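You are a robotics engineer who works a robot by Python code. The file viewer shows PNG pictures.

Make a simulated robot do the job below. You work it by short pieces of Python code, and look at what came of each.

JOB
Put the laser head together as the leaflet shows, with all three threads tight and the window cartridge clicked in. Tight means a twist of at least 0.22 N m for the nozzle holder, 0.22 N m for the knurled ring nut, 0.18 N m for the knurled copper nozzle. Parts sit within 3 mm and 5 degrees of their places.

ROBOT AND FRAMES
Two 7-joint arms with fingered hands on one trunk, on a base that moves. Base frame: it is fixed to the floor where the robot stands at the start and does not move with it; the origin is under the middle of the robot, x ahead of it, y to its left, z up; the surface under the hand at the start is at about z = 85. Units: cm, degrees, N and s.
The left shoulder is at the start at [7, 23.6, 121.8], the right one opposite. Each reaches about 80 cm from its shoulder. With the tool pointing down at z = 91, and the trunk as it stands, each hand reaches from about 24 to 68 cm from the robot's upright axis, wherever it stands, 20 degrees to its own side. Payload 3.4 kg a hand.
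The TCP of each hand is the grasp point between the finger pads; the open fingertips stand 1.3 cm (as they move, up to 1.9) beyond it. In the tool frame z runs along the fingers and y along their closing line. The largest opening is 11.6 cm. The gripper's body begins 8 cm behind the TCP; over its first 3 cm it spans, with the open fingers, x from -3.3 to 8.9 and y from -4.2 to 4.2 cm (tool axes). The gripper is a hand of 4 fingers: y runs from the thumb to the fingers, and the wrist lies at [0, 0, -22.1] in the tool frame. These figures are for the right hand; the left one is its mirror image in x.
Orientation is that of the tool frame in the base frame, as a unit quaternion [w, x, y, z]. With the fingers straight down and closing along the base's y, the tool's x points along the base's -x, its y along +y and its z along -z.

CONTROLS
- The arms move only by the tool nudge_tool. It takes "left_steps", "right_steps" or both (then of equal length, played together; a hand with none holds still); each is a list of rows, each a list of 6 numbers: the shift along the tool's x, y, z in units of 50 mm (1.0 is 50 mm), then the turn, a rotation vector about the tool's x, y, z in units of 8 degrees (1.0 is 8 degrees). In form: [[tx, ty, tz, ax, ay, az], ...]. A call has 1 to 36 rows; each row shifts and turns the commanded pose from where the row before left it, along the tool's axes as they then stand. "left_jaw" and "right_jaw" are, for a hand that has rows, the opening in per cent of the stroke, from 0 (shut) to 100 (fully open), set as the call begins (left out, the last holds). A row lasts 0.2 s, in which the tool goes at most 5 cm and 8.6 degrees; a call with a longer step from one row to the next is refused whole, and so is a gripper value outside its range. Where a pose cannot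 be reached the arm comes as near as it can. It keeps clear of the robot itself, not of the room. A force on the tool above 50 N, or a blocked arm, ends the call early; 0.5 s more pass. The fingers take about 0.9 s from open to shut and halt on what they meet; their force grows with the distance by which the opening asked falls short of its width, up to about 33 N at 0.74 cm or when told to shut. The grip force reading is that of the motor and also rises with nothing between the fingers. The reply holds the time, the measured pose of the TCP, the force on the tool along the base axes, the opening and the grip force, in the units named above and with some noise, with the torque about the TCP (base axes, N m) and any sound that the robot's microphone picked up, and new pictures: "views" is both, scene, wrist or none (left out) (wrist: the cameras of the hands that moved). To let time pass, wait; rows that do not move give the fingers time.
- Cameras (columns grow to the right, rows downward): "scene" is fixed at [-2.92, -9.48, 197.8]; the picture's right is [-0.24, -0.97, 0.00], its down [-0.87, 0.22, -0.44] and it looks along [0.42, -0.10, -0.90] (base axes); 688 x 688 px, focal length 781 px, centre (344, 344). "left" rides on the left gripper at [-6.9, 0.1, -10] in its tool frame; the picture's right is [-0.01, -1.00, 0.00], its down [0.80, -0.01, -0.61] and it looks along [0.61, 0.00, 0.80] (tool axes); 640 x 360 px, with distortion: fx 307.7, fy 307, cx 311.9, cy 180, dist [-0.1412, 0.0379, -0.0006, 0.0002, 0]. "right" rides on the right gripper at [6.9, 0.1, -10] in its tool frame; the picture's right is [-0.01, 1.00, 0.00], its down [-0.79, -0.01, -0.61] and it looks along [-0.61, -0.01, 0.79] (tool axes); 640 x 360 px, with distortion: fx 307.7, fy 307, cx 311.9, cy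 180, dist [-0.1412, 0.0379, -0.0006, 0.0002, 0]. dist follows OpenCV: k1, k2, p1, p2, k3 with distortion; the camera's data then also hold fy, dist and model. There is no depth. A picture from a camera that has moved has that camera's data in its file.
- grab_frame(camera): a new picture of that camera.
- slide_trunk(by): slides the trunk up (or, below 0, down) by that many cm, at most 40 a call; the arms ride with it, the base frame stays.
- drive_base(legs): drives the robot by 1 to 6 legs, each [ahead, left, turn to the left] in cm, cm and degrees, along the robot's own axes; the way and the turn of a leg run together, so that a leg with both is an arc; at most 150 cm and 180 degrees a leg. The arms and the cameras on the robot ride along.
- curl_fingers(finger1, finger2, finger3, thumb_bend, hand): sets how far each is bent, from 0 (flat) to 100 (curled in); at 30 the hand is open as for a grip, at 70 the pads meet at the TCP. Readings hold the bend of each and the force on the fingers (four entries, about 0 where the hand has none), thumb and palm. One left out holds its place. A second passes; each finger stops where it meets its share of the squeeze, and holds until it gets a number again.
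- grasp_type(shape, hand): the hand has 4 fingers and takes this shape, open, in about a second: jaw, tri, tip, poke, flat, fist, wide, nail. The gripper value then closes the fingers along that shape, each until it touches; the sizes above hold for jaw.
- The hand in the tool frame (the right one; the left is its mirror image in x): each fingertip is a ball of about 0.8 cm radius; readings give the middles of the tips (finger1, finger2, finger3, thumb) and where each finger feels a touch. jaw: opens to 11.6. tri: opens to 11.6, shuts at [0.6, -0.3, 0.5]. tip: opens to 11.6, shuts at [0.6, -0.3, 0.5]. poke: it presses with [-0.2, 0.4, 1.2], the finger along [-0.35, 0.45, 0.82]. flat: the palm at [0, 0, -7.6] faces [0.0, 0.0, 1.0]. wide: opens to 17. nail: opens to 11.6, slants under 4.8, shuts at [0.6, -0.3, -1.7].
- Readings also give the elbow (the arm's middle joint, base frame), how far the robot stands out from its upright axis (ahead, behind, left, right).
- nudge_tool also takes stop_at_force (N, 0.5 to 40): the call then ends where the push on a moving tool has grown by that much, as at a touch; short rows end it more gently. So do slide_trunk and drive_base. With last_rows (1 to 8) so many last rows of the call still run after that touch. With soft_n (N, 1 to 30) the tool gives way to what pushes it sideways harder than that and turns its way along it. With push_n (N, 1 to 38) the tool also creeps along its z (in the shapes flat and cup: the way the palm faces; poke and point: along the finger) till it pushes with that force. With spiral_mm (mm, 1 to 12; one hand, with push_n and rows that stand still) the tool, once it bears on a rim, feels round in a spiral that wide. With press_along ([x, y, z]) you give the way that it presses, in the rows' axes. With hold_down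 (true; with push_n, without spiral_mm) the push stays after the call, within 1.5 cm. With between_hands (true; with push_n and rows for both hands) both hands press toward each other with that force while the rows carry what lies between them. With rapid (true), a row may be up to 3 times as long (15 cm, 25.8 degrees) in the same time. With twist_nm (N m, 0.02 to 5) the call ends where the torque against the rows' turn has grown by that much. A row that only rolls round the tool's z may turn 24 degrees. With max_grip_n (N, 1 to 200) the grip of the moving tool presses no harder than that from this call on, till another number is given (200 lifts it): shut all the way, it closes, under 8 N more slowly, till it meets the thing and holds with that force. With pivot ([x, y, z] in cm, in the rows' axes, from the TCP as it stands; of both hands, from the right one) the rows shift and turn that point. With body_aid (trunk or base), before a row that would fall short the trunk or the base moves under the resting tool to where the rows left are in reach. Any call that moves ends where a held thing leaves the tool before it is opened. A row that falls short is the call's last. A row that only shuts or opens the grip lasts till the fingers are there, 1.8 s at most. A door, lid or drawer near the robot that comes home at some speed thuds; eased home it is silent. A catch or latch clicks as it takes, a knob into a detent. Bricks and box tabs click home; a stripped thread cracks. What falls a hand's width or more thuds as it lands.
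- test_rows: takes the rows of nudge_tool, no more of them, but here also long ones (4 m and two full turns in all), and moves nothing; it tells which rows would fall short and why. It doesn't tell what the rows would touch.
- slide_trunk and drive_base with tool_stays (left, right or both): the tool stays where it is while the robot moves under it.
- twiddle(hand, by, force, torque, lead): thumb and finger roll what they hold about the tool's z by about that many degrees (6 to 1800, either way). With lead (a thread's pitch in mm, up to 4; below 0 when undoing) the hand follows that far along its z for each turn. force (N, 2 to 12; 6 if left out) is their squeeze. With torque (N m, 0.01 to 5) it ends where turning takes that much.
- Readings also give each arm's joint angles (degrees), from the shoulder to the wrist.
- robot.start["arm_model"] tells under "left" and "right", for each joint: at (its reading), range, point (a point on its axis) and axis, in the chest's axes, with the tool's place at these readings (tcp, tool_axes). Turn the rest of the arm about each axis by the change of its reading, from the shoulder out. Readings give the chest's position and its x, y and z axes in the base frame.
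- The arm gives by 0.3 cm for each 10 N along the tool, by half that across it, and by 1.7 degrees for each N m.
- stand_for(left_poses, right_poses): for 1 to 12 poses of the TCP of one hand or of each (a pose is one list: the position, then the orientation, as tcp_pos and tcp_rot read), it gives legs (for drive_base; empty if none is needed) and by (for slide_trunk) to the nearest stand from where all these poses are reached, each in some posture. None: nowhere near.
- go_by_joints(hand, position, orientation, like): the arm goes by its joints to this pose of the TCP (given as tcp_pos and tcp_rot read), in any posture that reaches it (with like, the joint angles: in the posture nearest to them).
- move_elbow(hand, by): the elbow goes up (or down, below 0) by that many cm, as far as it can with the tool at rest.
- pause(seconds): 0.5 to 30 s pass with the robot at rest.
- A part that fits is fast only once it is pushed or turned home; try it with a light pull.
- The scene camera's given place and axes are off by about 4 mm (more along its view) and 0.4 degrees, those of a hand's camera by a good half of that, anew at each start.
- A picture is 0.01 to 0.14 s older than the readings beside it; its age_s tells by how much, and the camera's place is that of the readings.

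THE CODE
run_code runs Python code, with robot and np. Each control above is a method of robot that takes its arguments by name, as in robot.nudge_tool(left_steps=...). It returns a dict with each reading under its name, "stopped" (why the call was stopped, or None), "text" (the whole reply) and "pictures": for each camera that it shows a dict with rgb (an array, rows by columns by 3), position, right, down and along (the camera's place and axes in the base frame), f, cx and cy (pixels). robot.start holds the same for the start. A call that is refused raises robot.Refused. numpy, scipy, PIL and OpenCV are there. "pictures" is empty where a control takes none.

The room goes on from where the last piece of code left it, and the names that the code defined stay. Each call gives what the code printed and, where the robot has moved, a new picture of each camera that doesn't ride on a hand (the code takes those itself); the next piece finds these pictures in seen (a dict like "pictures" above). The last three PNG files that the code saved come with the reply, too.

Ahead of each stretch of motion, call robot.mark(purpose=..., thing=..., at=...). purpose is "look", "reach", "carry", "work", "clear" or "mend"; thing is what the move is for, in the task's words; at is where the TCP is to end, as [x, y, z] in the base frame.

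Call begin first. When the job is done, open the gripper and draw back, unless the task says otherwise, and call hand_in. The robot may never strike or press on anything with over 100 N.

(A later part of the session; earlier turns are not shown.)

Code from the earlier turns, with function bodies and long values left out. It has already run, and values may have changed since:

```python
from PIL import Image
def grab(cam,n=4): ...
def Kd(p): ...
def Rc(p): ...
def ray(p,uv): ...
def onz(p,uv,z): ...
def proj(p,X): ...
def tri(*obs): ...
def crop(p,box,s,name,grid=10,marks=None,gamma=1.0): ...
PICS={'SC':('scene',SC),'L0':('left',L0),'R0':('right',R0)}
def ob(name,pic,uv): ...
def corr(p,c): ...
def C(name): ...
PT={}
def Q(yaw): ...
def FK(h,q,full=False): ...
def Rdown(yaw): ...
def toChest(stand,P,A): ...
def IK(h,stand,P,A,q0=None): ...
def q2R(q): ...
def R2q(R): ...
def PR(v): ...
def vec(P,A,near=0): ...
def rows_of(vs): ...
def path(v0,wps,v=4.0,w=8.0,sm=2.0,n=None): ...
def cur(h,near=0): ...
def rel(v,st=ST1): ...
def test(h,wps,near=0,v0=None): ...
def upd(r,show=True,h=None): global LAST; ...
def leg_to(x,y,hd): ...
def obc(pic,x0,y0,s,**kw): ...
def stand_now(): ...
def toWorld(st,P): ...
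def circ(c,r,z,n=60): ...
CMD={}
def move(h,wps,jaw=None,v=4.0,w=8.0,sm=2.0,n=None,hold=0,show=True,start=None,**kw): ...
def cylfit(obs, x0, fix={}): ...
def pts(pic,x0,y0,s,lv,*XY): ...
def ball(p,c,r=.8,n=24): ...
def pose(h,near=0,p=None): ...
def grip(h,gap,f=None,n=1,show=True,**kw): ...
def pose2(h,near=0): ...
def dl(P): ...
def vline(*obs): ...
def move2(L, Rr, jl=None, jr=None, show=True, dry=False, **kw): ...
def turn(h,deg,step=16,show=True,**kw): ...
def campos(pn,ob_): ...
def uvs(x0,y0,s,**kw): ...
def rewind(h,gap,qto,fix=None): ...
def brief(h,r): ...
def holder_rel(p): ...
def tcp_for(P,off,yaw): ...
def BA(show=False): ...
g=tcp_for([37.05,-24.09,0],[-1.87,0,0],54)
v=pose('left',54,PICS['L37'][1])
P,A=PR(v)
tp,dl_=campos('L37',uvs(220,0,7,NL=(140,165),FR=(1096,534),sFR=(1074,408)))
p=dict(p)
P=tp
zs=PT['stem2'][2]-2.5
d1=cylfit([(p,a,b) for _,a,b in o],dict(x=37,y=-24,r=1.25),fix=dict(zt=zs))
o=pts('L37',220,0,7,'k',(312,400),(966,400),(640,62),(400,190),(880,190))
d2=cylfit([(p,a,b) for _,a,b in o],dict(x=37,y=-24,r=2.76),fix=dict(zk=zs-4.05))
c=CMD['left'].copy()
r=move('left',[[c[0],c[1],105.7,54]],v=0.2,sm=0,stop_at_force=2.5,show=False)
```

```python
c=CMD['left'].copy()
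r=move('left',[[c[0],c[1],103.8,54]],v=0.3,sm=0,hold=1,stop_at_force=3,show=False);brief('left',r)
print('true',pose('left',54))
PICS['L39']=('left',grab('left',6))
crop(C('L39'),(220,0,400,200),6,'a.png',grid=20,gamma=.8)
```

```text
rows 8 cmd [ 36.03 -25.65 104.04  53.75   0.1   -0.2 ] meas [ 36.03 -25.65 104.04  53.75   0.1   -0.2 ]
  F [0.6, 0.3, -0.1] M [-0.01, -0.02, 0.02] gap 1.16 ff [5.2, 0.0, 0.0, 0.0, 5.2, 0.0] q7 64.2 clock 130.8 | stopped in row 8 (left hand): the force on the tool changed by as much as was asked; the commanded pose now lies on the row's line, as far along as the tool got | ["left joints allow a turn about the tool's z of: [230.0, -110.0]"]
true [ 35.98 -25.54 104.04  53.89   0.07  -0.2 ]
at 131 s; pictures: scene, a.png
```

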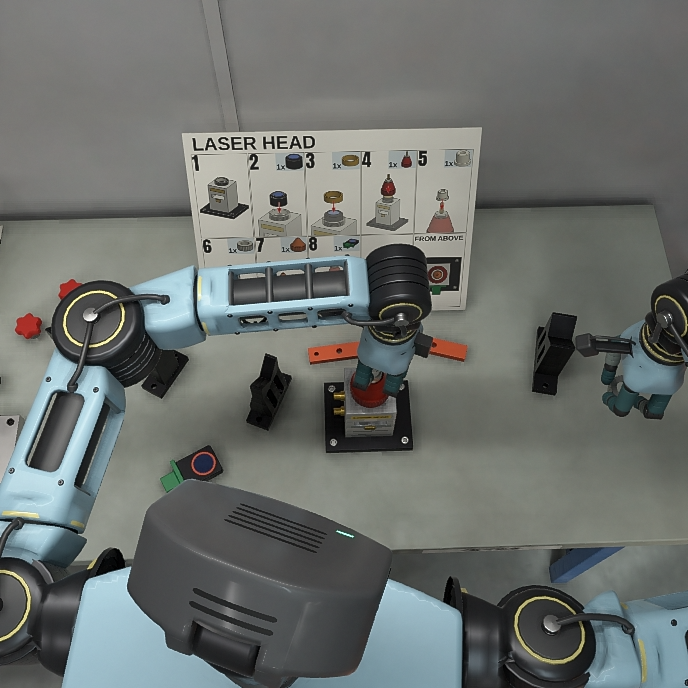

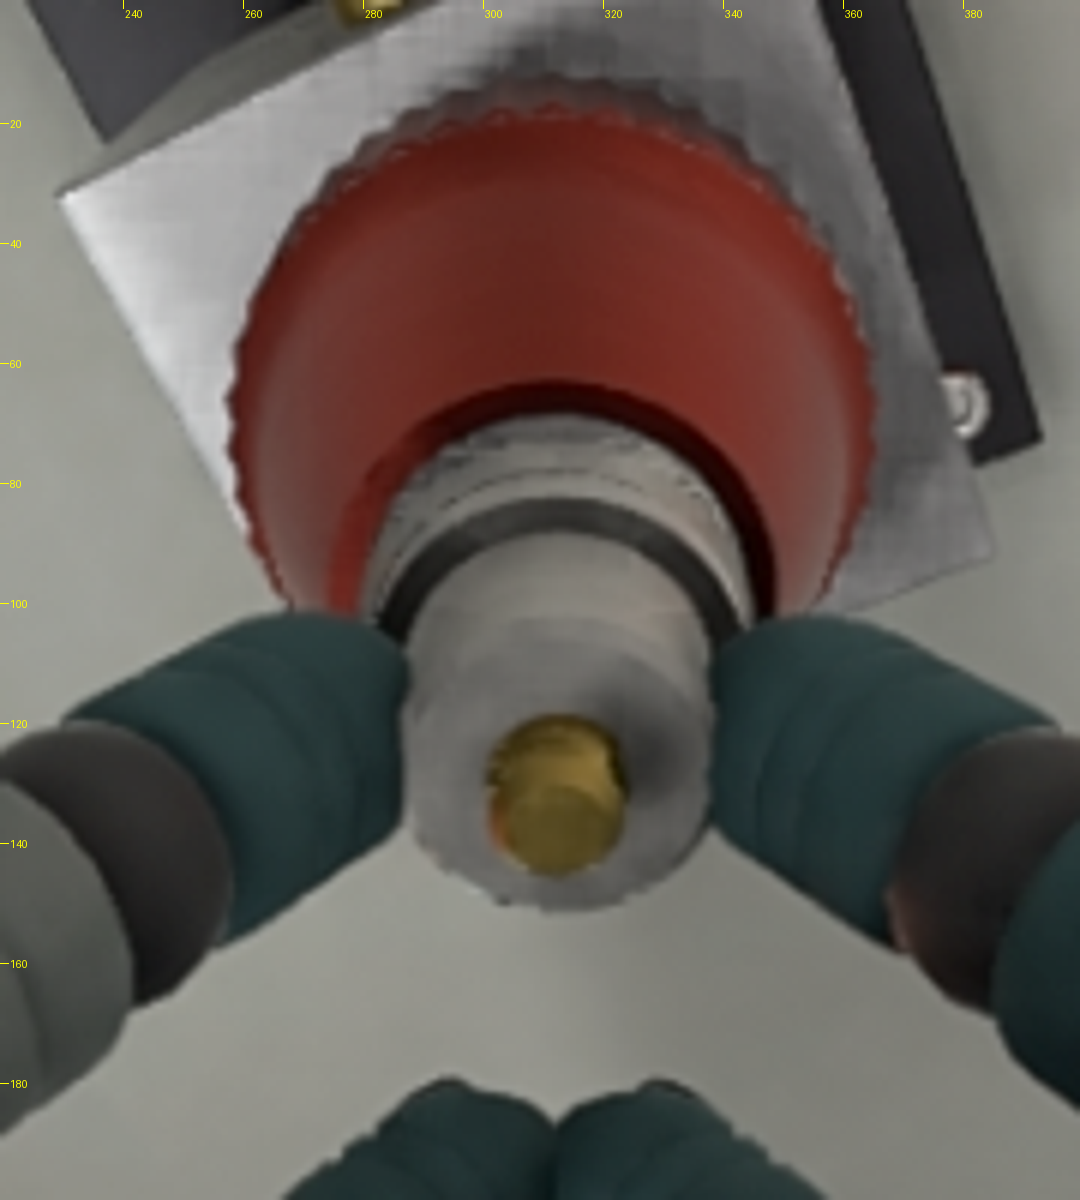

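```python
print('vb base',[onz(C('S16'),uv,85.8)[:2] for uv in[(54.5,363.5),(73.5,377),(112,334),(95,321.5)]])
print('vb top',tri((C('S16'),(45.5,329.3)),(C('L16'),(263.5,167.5))),tri((C('S16'),(71,303)),(C('L16'),(229,184))))
print('plate corner',onz(C('L16'),(339,87),86.5),PT['noztip'])
c=cur('left',54);c[3:]=[54,0,0];CMD['left']=c
CMD['right']=pose2('right',252);print(CMD['right'])
gR=tcp_for([37.05,-24.09,0],[-.05,.17,0],298);print(gR)
Lm=dict(wps=[[c[0],c[1],109,54],[42,0,108,95],[47.0,19.4,103,140],[47.15,19.35,92,160]],v=[2.5,4.5,4.5,3.2],w=8.3,stretch=False)
Rm=dict(wps=[[25.5,-51.5,108,262],[gR[0],gR[1],108.8,298],[gR[0],gR[1],106.7,298]],v=[.3,3,1],sm=3,stretch=False)
move2(Lm,Rm,dry=True)
print(IK('right',stand_now(),[37,-24,104],Rdown(298),[80,30,-75,105,-95,100,-150]))
```

```text
vb base [array([57.03, 20.95]), array([54.02, 18.31]), array([60.02, 11.68]), array([62.9 , 14.04])]
vb top (array([57.39, 18.93, 96.1 ]), [0.1, 0.1]) (array([60.95, 15.  , 95.95]), [0.1, 0.1])
plate corner [49.36 26.66 86.5 ] [47.23 19.24 87.47]
[ 24.86 -52.86 107.74 251.57   0.01  -0.04]
[ 36.88 -24.13   0.  ]
21 every row is in reach
left fingertips at the last pose, as now bent (base frame): [[45.0, 18.7, 91.6], [48.9, 18.2, 91.6], [49.3, 19.3, 91.6], [46.1, 21.5, 91.6]]
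right fingertips at the last pose, as now bent (base frame): [[37.4, -21.7, 106.4], [39.3, -25.0, 106.5], [36.7, -26.3, 106.4], [35.1, -22.9, 106.5]]
(array([  81.98,   30.86,  -74.11,  107.75,  -92.94,  103.19, -151.19]), np.float64(4.4587372444345776e-05))
at 131 s; pictures: scene
```

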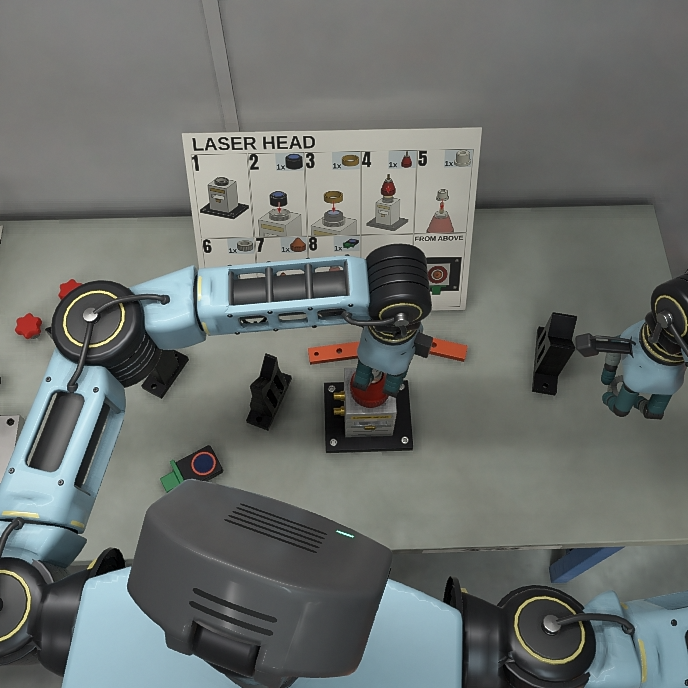

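```python
robot.mark(purpose='clear',thing='ceramic ring',at=[c[0],c[1],109])
r=grip('left',3.6,show=False);brief('left',r)
gR=tcp_for([37.05,-24.09,0],[-.05,.17,0],306)
Rm=dict(wps=[[25.5,-51.5,108,265],[gR[0],gR[1],108.8,306],[gR[0],gR[1],106.7,306]],v=[.3,3,1],sm=3,stretch=False)
robot.mark(purpose='carry',thing='knurled ring nut',at=[gR[0],gR[1],103.3])
r=move2(Lm,Rm)
PICS['L40']=('left',grab('left',6));PICS['R40']=('right',grab('right',6));PICS['S40']=('scene',grab('scene',6))
crop(C('R40'),(210,0,420,220),6,'a.png',grid=20,gamma=.8)
crop(C('L40'),(250,50,380,170),10,'b.png',grid=20,gamma=.9)
```

```text
F [0.2, -0.2, 1.2] M [0.03, 0.0, 0.01] gap 3.59 ff [0.1, 0.1, 0.1, 0.0, 0.1, 0.0] q7 64.2 clock 132.4 | None | ["left joints allow a turn about the tool's z of: [230.0, -110.0]"]
clock: 137.8
left_tcp_pos: [47.31, 19.5, 92.01]
left_tcp_rot: [0.002, 0.984, -0.177, 0.002]
left_ft_force: [-0.2, 1.5, -0.2]
left_moment: [0.03, -0.02, 0.0]
left_finger_gap: 3.59
left_grip_force: 0.1
left_shape: tri
left_bend: [58.0, 58.0, 58.0, 57.0]
left_finger forces: [0.0, 0.0, 0.1, 0.1, 0.0, 0.0]
left_fingertips: [[-1.91, 2.56, 0.47], [1.91, 2.49, 0.5], [1.94, -2.57, 0.59], [-1.91, -2.6, 0.37]]
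left_joint angles: [75.7, 86.8, -89.5, 118.7, -97.6, 77.9, 121.0]
left_elbow: [25.96, 41.02, 120.73]
right_tcp_pos: [36.96, -24.1, 106.95]
right_tcp_rot: [-0.001, 0.455, 0.89, -0.001]
right_ft_force: [-0.5, -0.1, 0.3]
right_moment: [0.01, 0.0, 0.02]
right_finger_gap: 1.36
right_grip_force: 8.0
right_shape: jaw
right_bend: [66.0, 65.0, 67.0, 67.0]
right_finger forces: [9.3, 8.0, 9.3, 0.0, 6.3, 0.0]
right_fingertips: [[1.94, 1.52, 0.3], [-1.85, 1.58, 0.32], [-1.95, -1.31, 0.4], [1.91, -1.07, 0.42]]
right_touch: [[1.42, 1.21, 0.41], [-1.47, 1.18, 0.33], [-1.45, -0.85, 0.44], [1.42, -0.64, 0.4]]
right_joint angles: [92.4, 32.0, -79.9, 106.8, -84.7, 100.3, -159.1]
right_elbow: [17.88, -47.22, 123.43]
left joints allow a turn about the tool's z of: [290.0, -50.0]
right joints allow a turn about the tool's z of: [330.0, -10.0]
trunk travel left (down, up): [-72.6, 21.4]
robot x, y, heading: [-0.88, -3.58, -18.8]
stands out: [47.8, 26.3, 57.2, 41.9]
chest position: [-0.33, -3.42, 121.86]
chest axes: [[0.9472, -0.3206, -0.0024], [0.3206, 0.9472, -0.0009], [0.0026, 0.0001, 1.0]]
stops so far: 1
left rows 21 cmd [ 47.15  19.35  92.   160.     0.     0.  ] meas [ 47.31  19.5   92.01 159.61  -0.27  -0.19]
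right rows 21 cmd [ 36.88 -24.15 106.7  306.     0.     0.  ] meas [ 36.96 -24.1  106.95 305.84  -0.05   0.15]
at 138 s; pictures: scene, a.png, b.png
```

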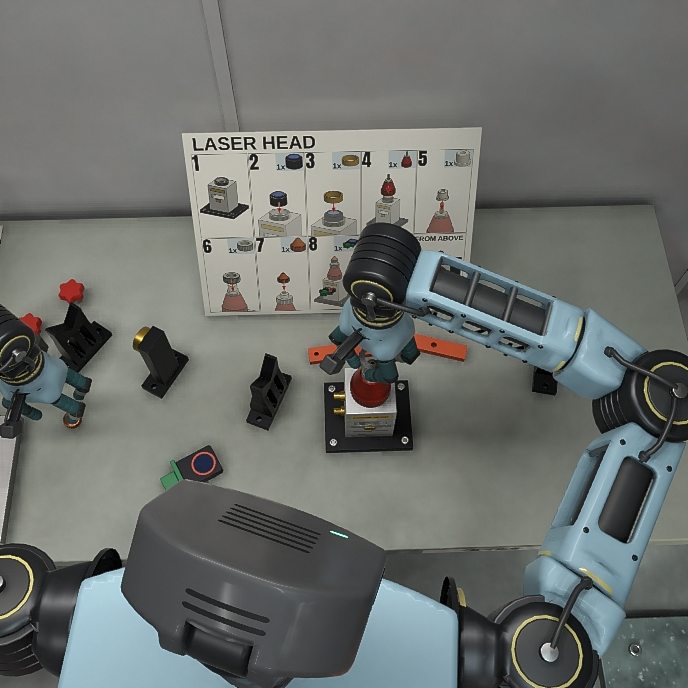

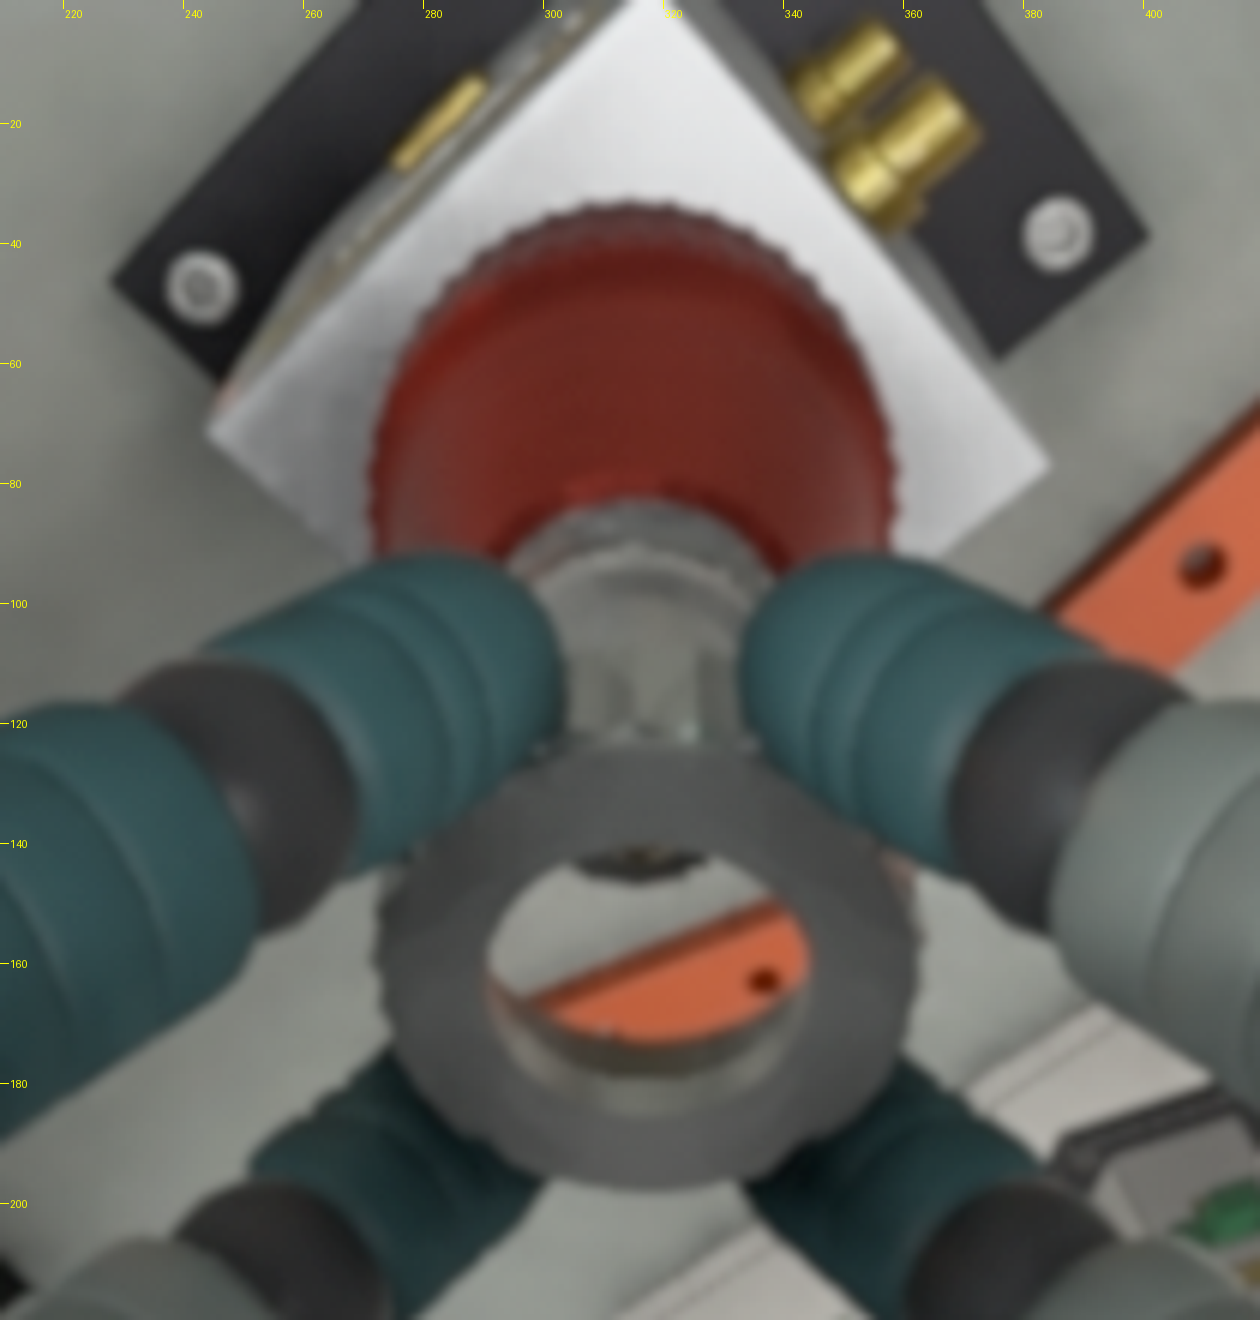

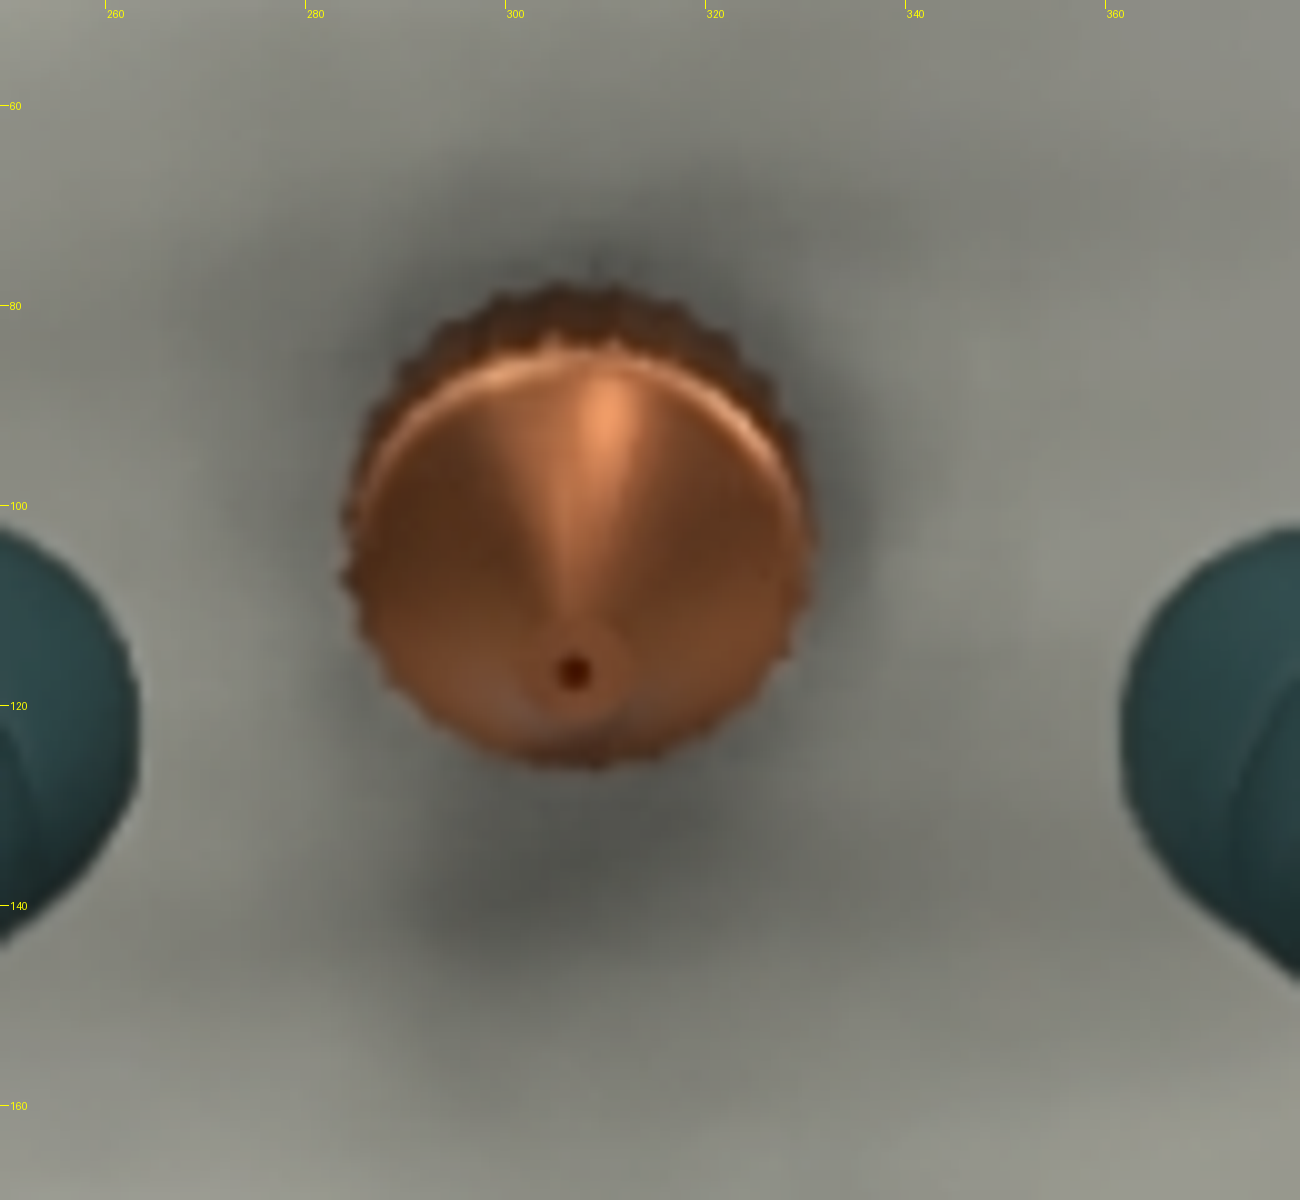

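```python
obc('R40',210,0,6,NR=(205,433),FL=(1052,464),sNR=(202,286),sFL=(1058,235))
obc('L40',250,50,10,noztip=(574,673))
BA(); B=np.mean([PT[k] for k in('FL','FR','NR','NL')],0); print('B',B,PT['stem2'],PT['noztip'])
tp,dl_=campos('R40',uvs(210,0,6,NR=(205,433),FL=(1052,464),sNR=(202,286),sFL=(1058,235))); print('tcp by body',tp,dl_,pose2('right',306))
p=dict(C('R40'));p['position']=p['position']+dl_;A=PR(pose('right',306,PICS['R40'][1]))[1]
o=pts('R40',210,0,6,'t',(376,955),(920,950),(648,1192),(650,745))+pts('R40',210,0,6,'i',(487,970),(810,965),(648,848),(648,1115))
d=cylfit([(p,a,b) for _,a,b in o],dict(x=37,y=-24,r=1.8,ri=1.04),fix=dict(zt=tp[2]+.02,zi=tp[2]+.02))
print('nut in tool',A.T@(np.array([d['x'],d['y'],tp[2]])-tp),'axis in tool',A.T@(np.array([37.05,-24.09,tp[2]-3])-tp))
o=pts('R40',210,0,6,'k',(368,490),(898,490),(635,226))
d2=cylfit([(p,a,b) for _,a,b in o],dict(x=37,y=-24,r=2.8),fix=dict(zk=98.16))
print('holder in tool',A.T@(np.array([d2['x'],d2['y'],tp[2]-3])-tp))
nz=PT['noztip']
o=pts('L40',250,50,10,'b',(575,282),(440,325),(720,330))+pts('L40',250,50,10,'k',(575,335),(340,570),(818,540),(580,770),(390,683),(785,655))
NZ=cylfit(o,dict(r=1.35,zk=85.8,x=47.2,y=19.3),fix=dict(zb=85.05))
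NZ=cylfit(o,dict(r=1.35,zk=85.8,zb=85.05),fix=dict(x=nz[0],y=nz[1]))
```

```text
{'scene': array([ 0.11, -0.08,  1.07,  0.09, -0.49, -0.03]), 'left': array([-0.  , -0.25,  0.1 ,  0.1 , -0.04, -0.14]), 'right': array([-0.05,  0.17,  0.06,  0.14, -0.03,  0.03])} cost 23.4
B [ 37.07 -24.08  95.98] [ 37.06 -24.09 104.71] [47.25 19.29 87.35]
tcp by body [ 36.94 -24.07 106.92] [-0.05 -0.02 -0.  ] [ 36.98 -24.07 106.94 305.82  -0.05   0.15]
{'x': (37.18, 0.01), 'y': (-24.1, 0.01), 'r': (1.79, 0.01), 'ri': (1.07, 0.01)} res [ 0.3  0.2 -0.3 -0.2 -0.   0.1 -0.1  0. ]
nut in tool [-0.17  0.18 -0.  ] axis in tool [-0.09  0.09  3.  ]
{'x': (37.02, 0.03), 'y': (-23.97, 0.04), 'r': (2.77, 0.02)} res [-0.  0. -0.]
holder in tool [0.02 0.13 3.  ]
{'r': (1.31, 0.02), 'zk': (85.85, 0.09), 'x': (47.27, 0.03), 'y': (19.3, 0.02)} res [ 0.   0.1 -0.1 -0.2  0.2  0.4 -0.1 -0.1 -0.2]
{'r': (1.31, 0.01), 'zk': (85.88, 0.04), 'zb': (85.09, 0.07)} res [ 0.  -0.1  0.1 -0.3 -0.2  0.7 -0.  -0.3  0.1]
at 138 s; pictures: none, as the robot has not moved
```

```python
r=move('right',[[36.84,-24.11,106.0,306],[36.84,-24.11,102.6,306]],v=0.3,sm=0,stop_at_force=4,show=False);brief('right',r)
print('true',pose('right',306))
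PICS['R41']=('right',grab('right',6))
crop(C('R41'),(210,0,420,220),6,'a.png',grid=20,gamma=.8)
```

```text
rows 14 cmd [ 36.98 -24.15 103.36 305.84  -0.05   0.15] meas [ 36.98 -24.15 103.36 305.84  -0.05   0.15]
  F [-0.9, -1.2, -0.6] M [-0.04, 0.0, -0.06] gap 1.44 ff [9.9, 8.3, 10.1, 0.1, 7.2, 0.1] q7 -159.2 clock 141.2 | stopped in row 14 (right hand): the force on the tool changed by as much as was asked; the commanded pose now lies on the row's line, as far along as the tool got | ["right joints allow a turn about the tool's z of: [330.0, -10.0]"]
true [ 37.08 -24.19 103.31 305.79  -0.05   0.04]
at 141 s; pictures: scene, a.png
```

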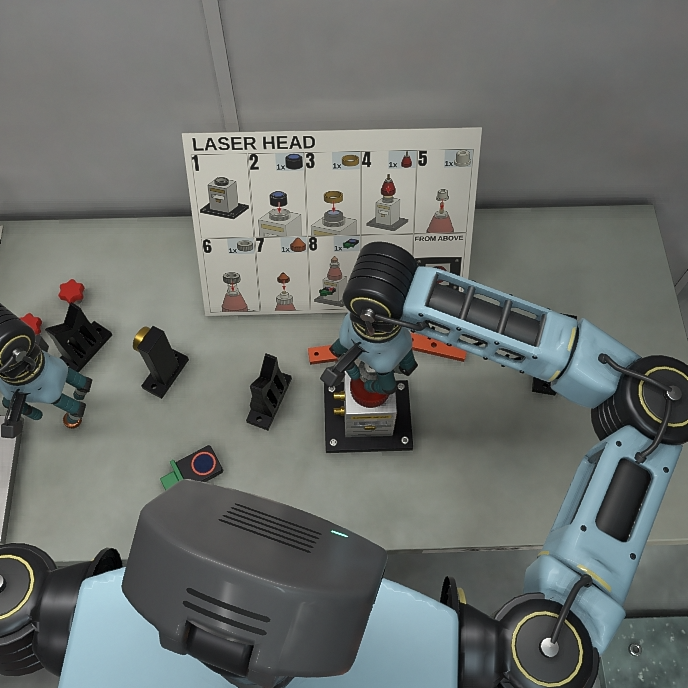

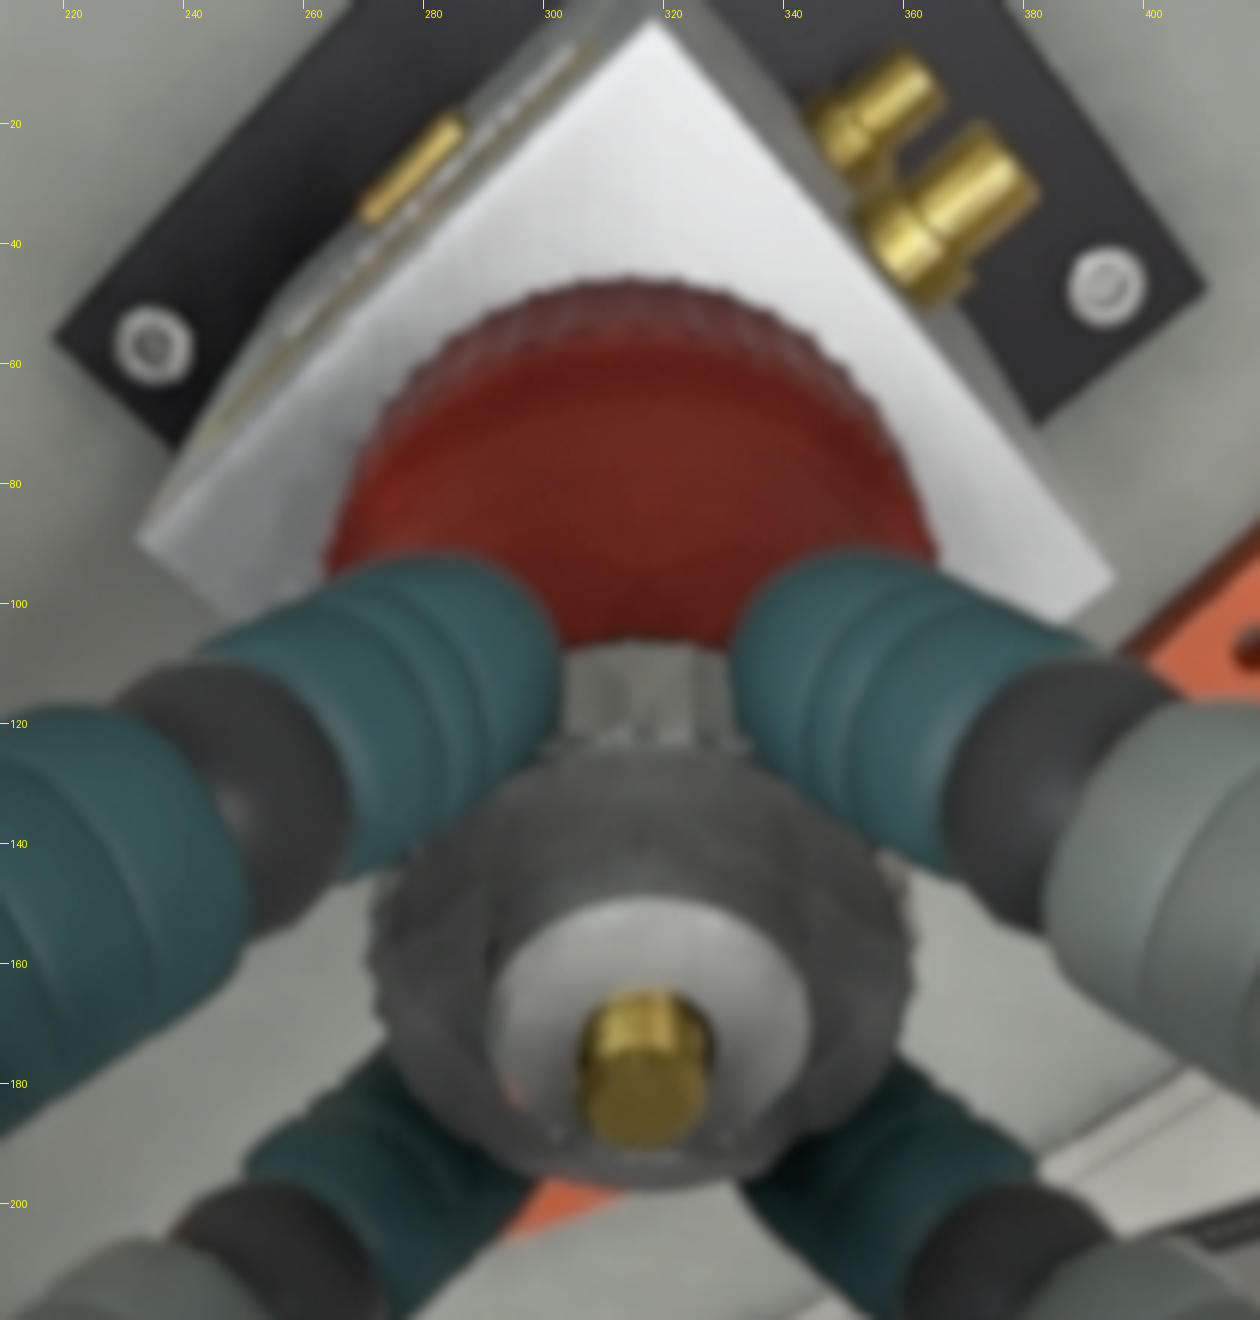

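```python
print(campos('R41',uvs(210,0,6,NR=(135,540),FL=(1118,577),NL=(653,17),sNR=(153,346),sFL=(1107,286))))
robot.mark(purpose='work',thing='knurled ring nut',at=[37.05,-24.1,102.9])
r=turn('right',324,16,push_n=3,twist_nm=0.14,max_grip_n=5,show=False);brief('right',r)
PICS['R42']=('right',grab('right',6))
crop(C('R42'),(210,0,420,220),6,'a.png',grid=20,gamma=.8)
```

```text
(array([ 36.97, -24.08, 103.37]), array([-0.11,  0.11,  0.06]))
now [ 36.91 -24.19 103.22 -18.42  -0.09   0.13] true [ 36.9  -24.22 103.19 -18.37  -0.18  -0.02]
  F [1.6, -2.2, 1.7] M [-0.04, 0.03, 0.03] gap 1.43 ff [5.4, 4.8, 7.7, 0.0, 5.0, 0.1] q7 165.1 clock 146.1 | None | ["right joints allow a turn about the tool's z of: [10.0, -330.0]"]
at 146 s; pictures: scene, a.png
```

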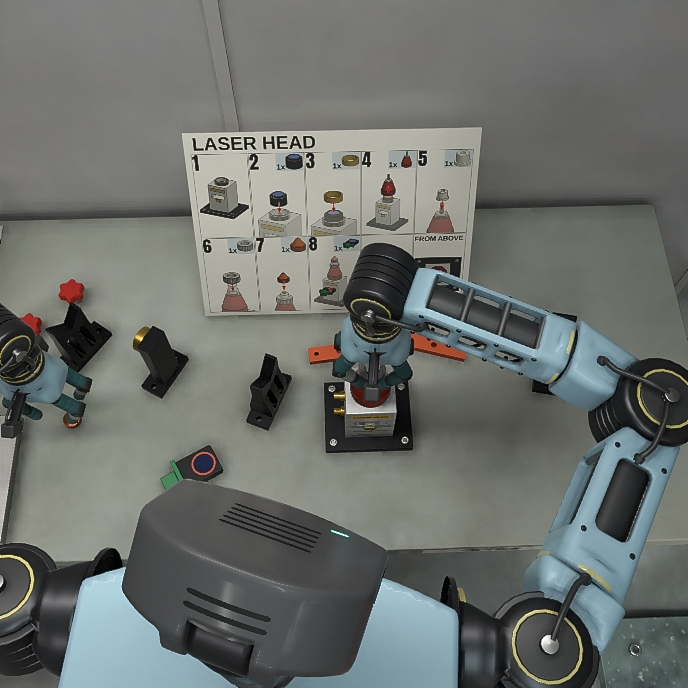

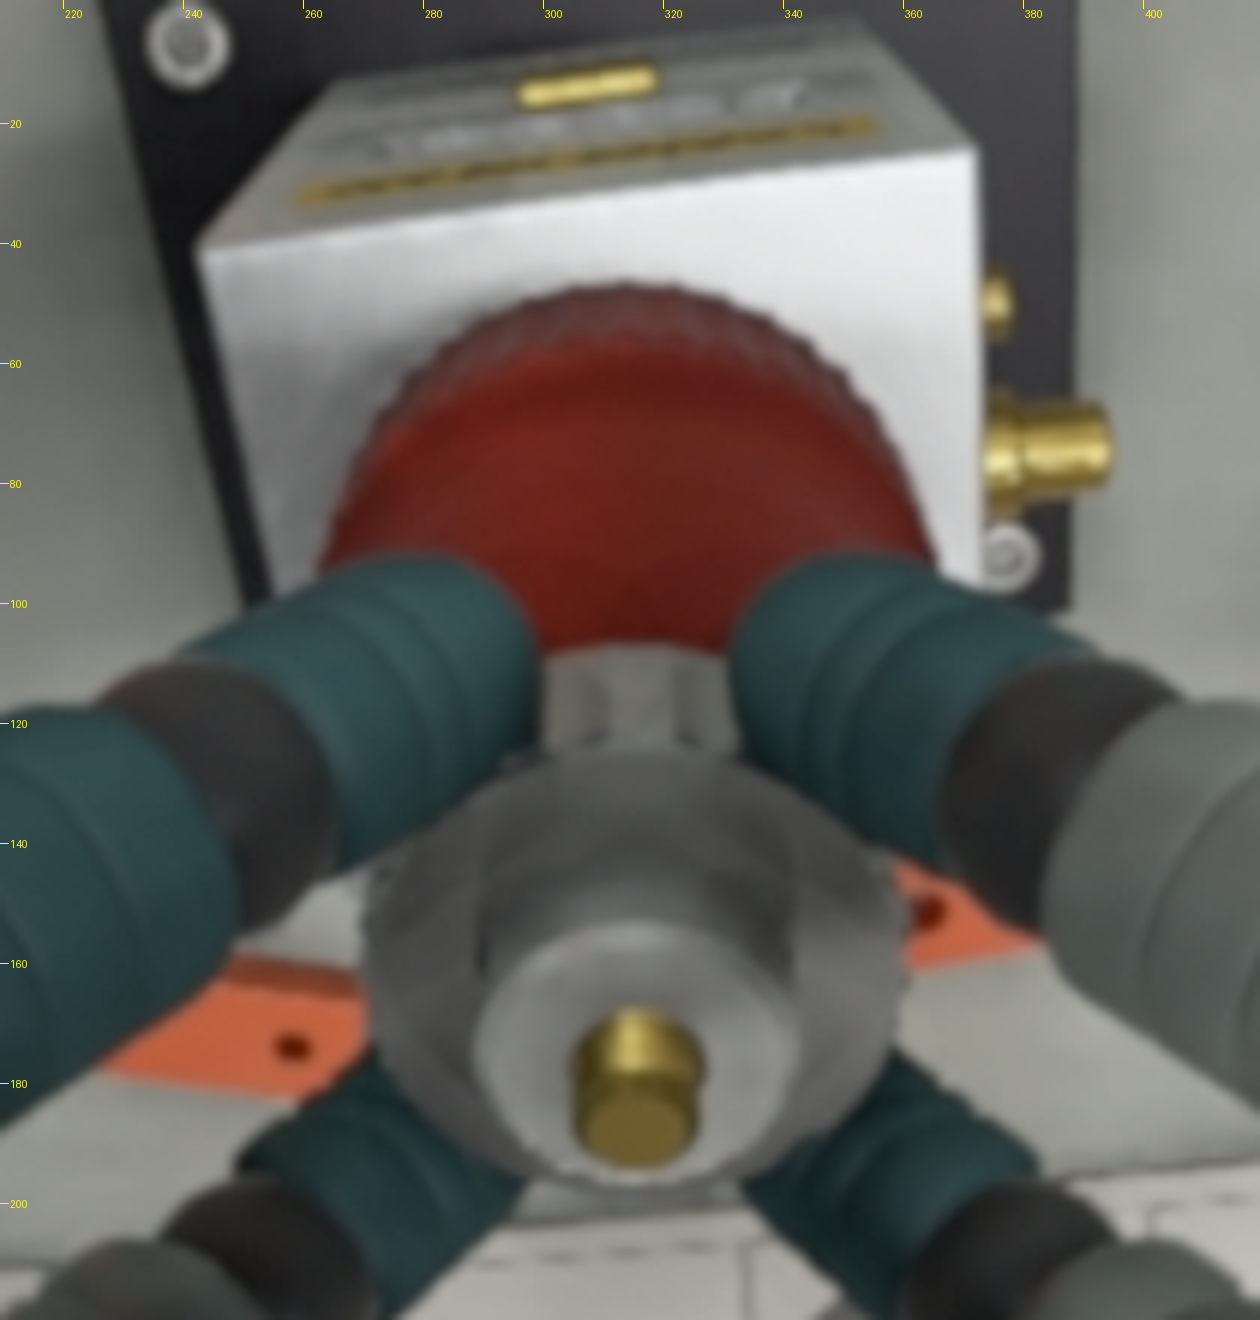

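```python
r=rewind('right',3.3,-165,fix=[0.12,0.08,.05,0,0])
r=grip('right',0,5,n=3,show=False);brief('right',r)
PICS['R43']=('right',grab('right',4))
r=turn('right',329,16,push_n=3,twist_nm=0.14,show=False);brief('right',r)
PICS['R44']=('right',grab('right',4))
w=Image.new('RGB',(1680,880))
w.paste(crop(PICS['R43'][1],(210,0,420,220),4,None,grid=20,gamma=.8),(0,0));w.paste(crop(PICS['R44'][1],(210,0,420,220),4,None,grid=20,gamma=.8),(840,0));w.save('a.png')
```

```text
rewound [ 37.16 -24.06 103.07 312.2    0.16  -0.2 ] q7 -165.6 gap 3.39 F [-0.1, -0.3, 0.2] [0.1, 0.0, 0.0, 0.1, 0.1, 0.0] None
  F [1.5, -1.0, -1.8] M [0.01, 0.0, -0.01] gap 1.39 ff [2.1, 4.2, 3.3, 0.1, 1.9, 0.0] q7 -165.3 clock 152.2 | None | ["right joints allow a turn about the tool's z of: [340.0, 0.0]"]
now [ 37.15 -23.97 102.81 -17.14  -0.11   0.02] true [ 37.1  -24.02 102.76 -17.26  -0.21   0.11]
  F [2.1, -1.0, 3.1] M [0.0, -0.05, 0.01] gap 1.62 ff [4.3, 6.6, 6.5, 0.0, 3.7, 0.0] q7 163.8 clock 157.0 | None | ["right joints allow a turn about the tool's z of: [10.0, -330.0]"]
at 157 s; pictures: scene, a.png
```

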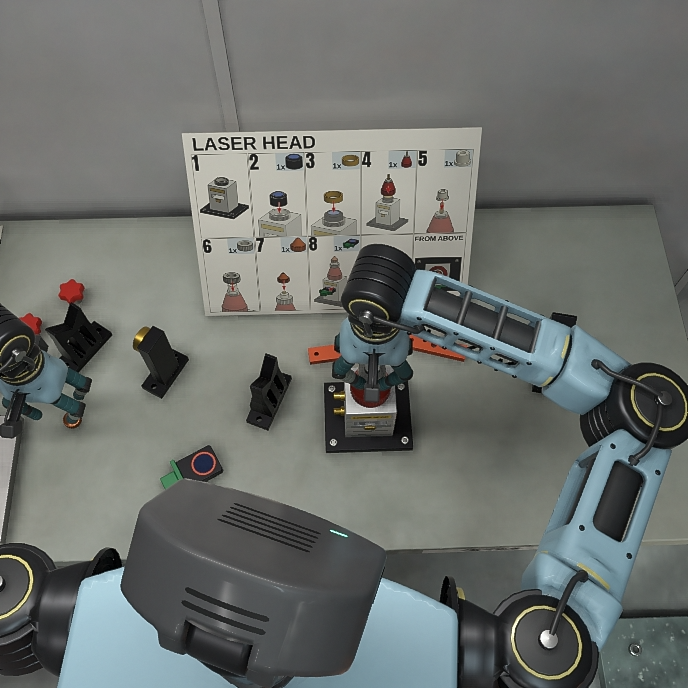

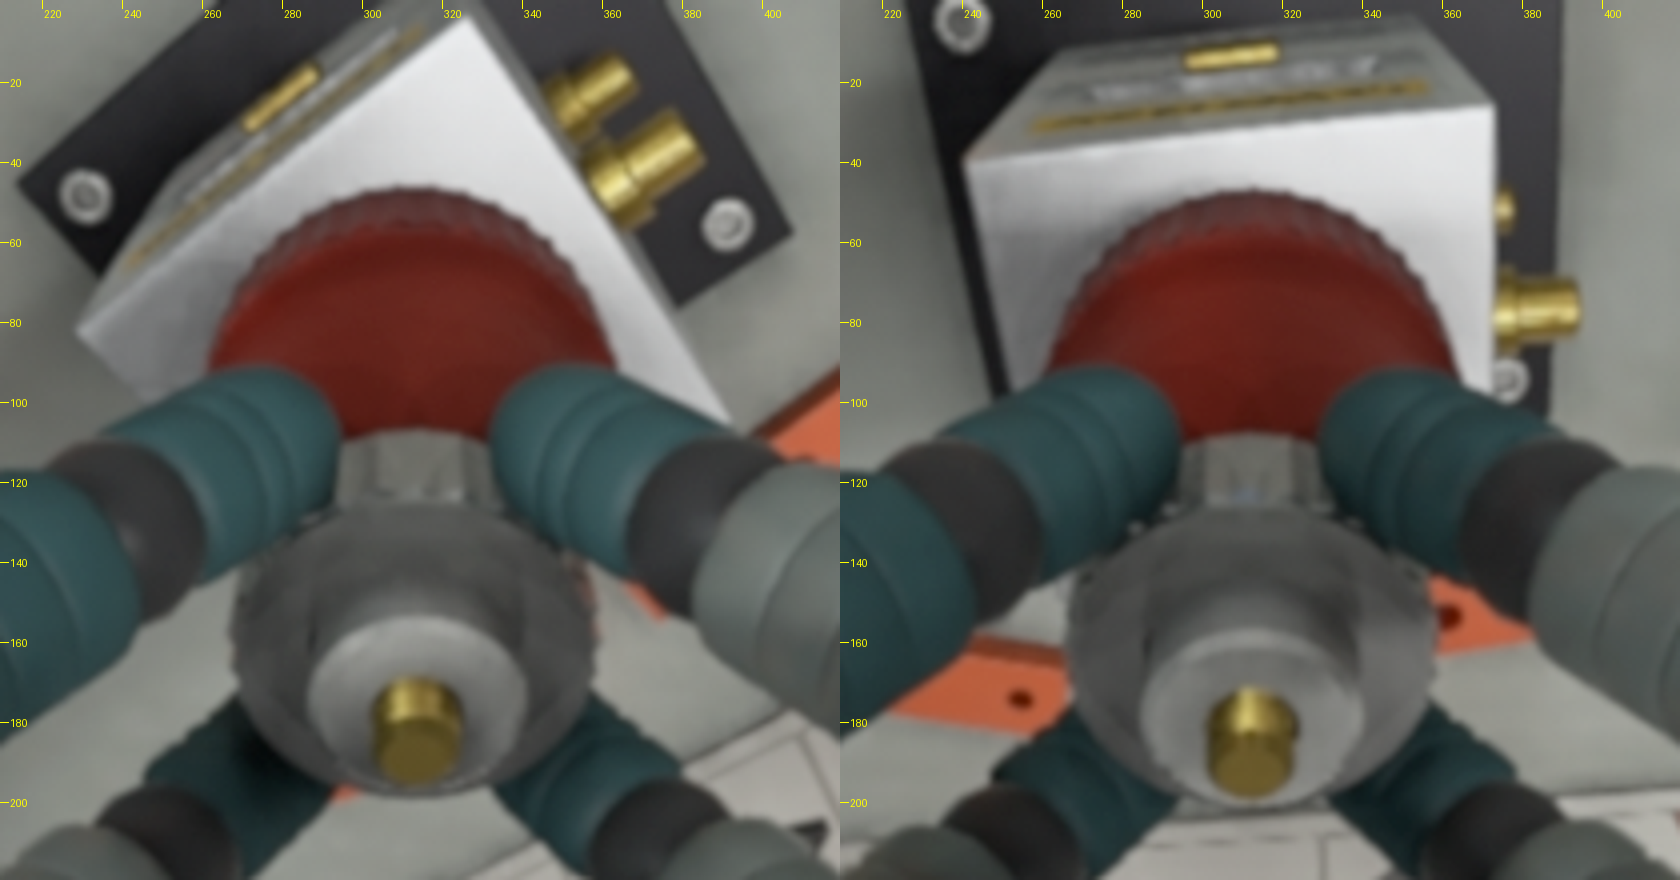

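```python
r=rewind('right',3.3,-165,fix=[-0.03,-0.06,.17,0,0])
r=grip('right',0,5,n=3,show=False);brief('right',r)
PICS['R45']=('right',grab('right',4))
r=turn('right',329,16,push_n=3,twist_nm=0.13,show=False);brief('right',r)
PICS['R46']=('right',grab('right',4))
w=Image.new('RGB',(1680,880))
w.paste(crop(PICS['R45'][1],(210,0,420,220),4,None,grid=20,gamma=.8),(0,0));w.paste(crop(PICS['R46'][1],(210,0,420,220),4,None,grid=20,gamma=.8),(840,0));w.save('a.png')
```

```text
rewound [ 37.01 -23.99 102.98 311.99  -0.05  -0.1 ] q7 -165.3 gap 3.3 F [1.6, 0.6, 0.2] [0.1, 0.0, 0.0, 0.1, 0.0, 0.0] None
  F [0.1, 0.0, 0.4] M [0.05, 0.0, 0.05] gap 1.31 ff [3.8, 5.3, 3.8, 0.0, 4.8, 0.0] q7 -165.2 clock 162.9 | None | ["right joints allow a turn about the tool's z of: [340.0, 0.0]"]
now [ 36.92 -23.88 102.83 -17.61   0.02   0.11] true [ 37.13 -24.05 102.78 -17.59  -0.1   -0.03]
  F [0.1, -0.5, 2.6] M [0.0, -0.02, 0.01] gap 1.35 ff [4.5, 5.9, 6.4, 0.1, 5.7, 0.1] q7 163.8 clock 167.7 | None | ["right joints allow a turn about the tool's z of: [10.0, -330.0]"]
at 168 s; pictures: scene, a.png
```

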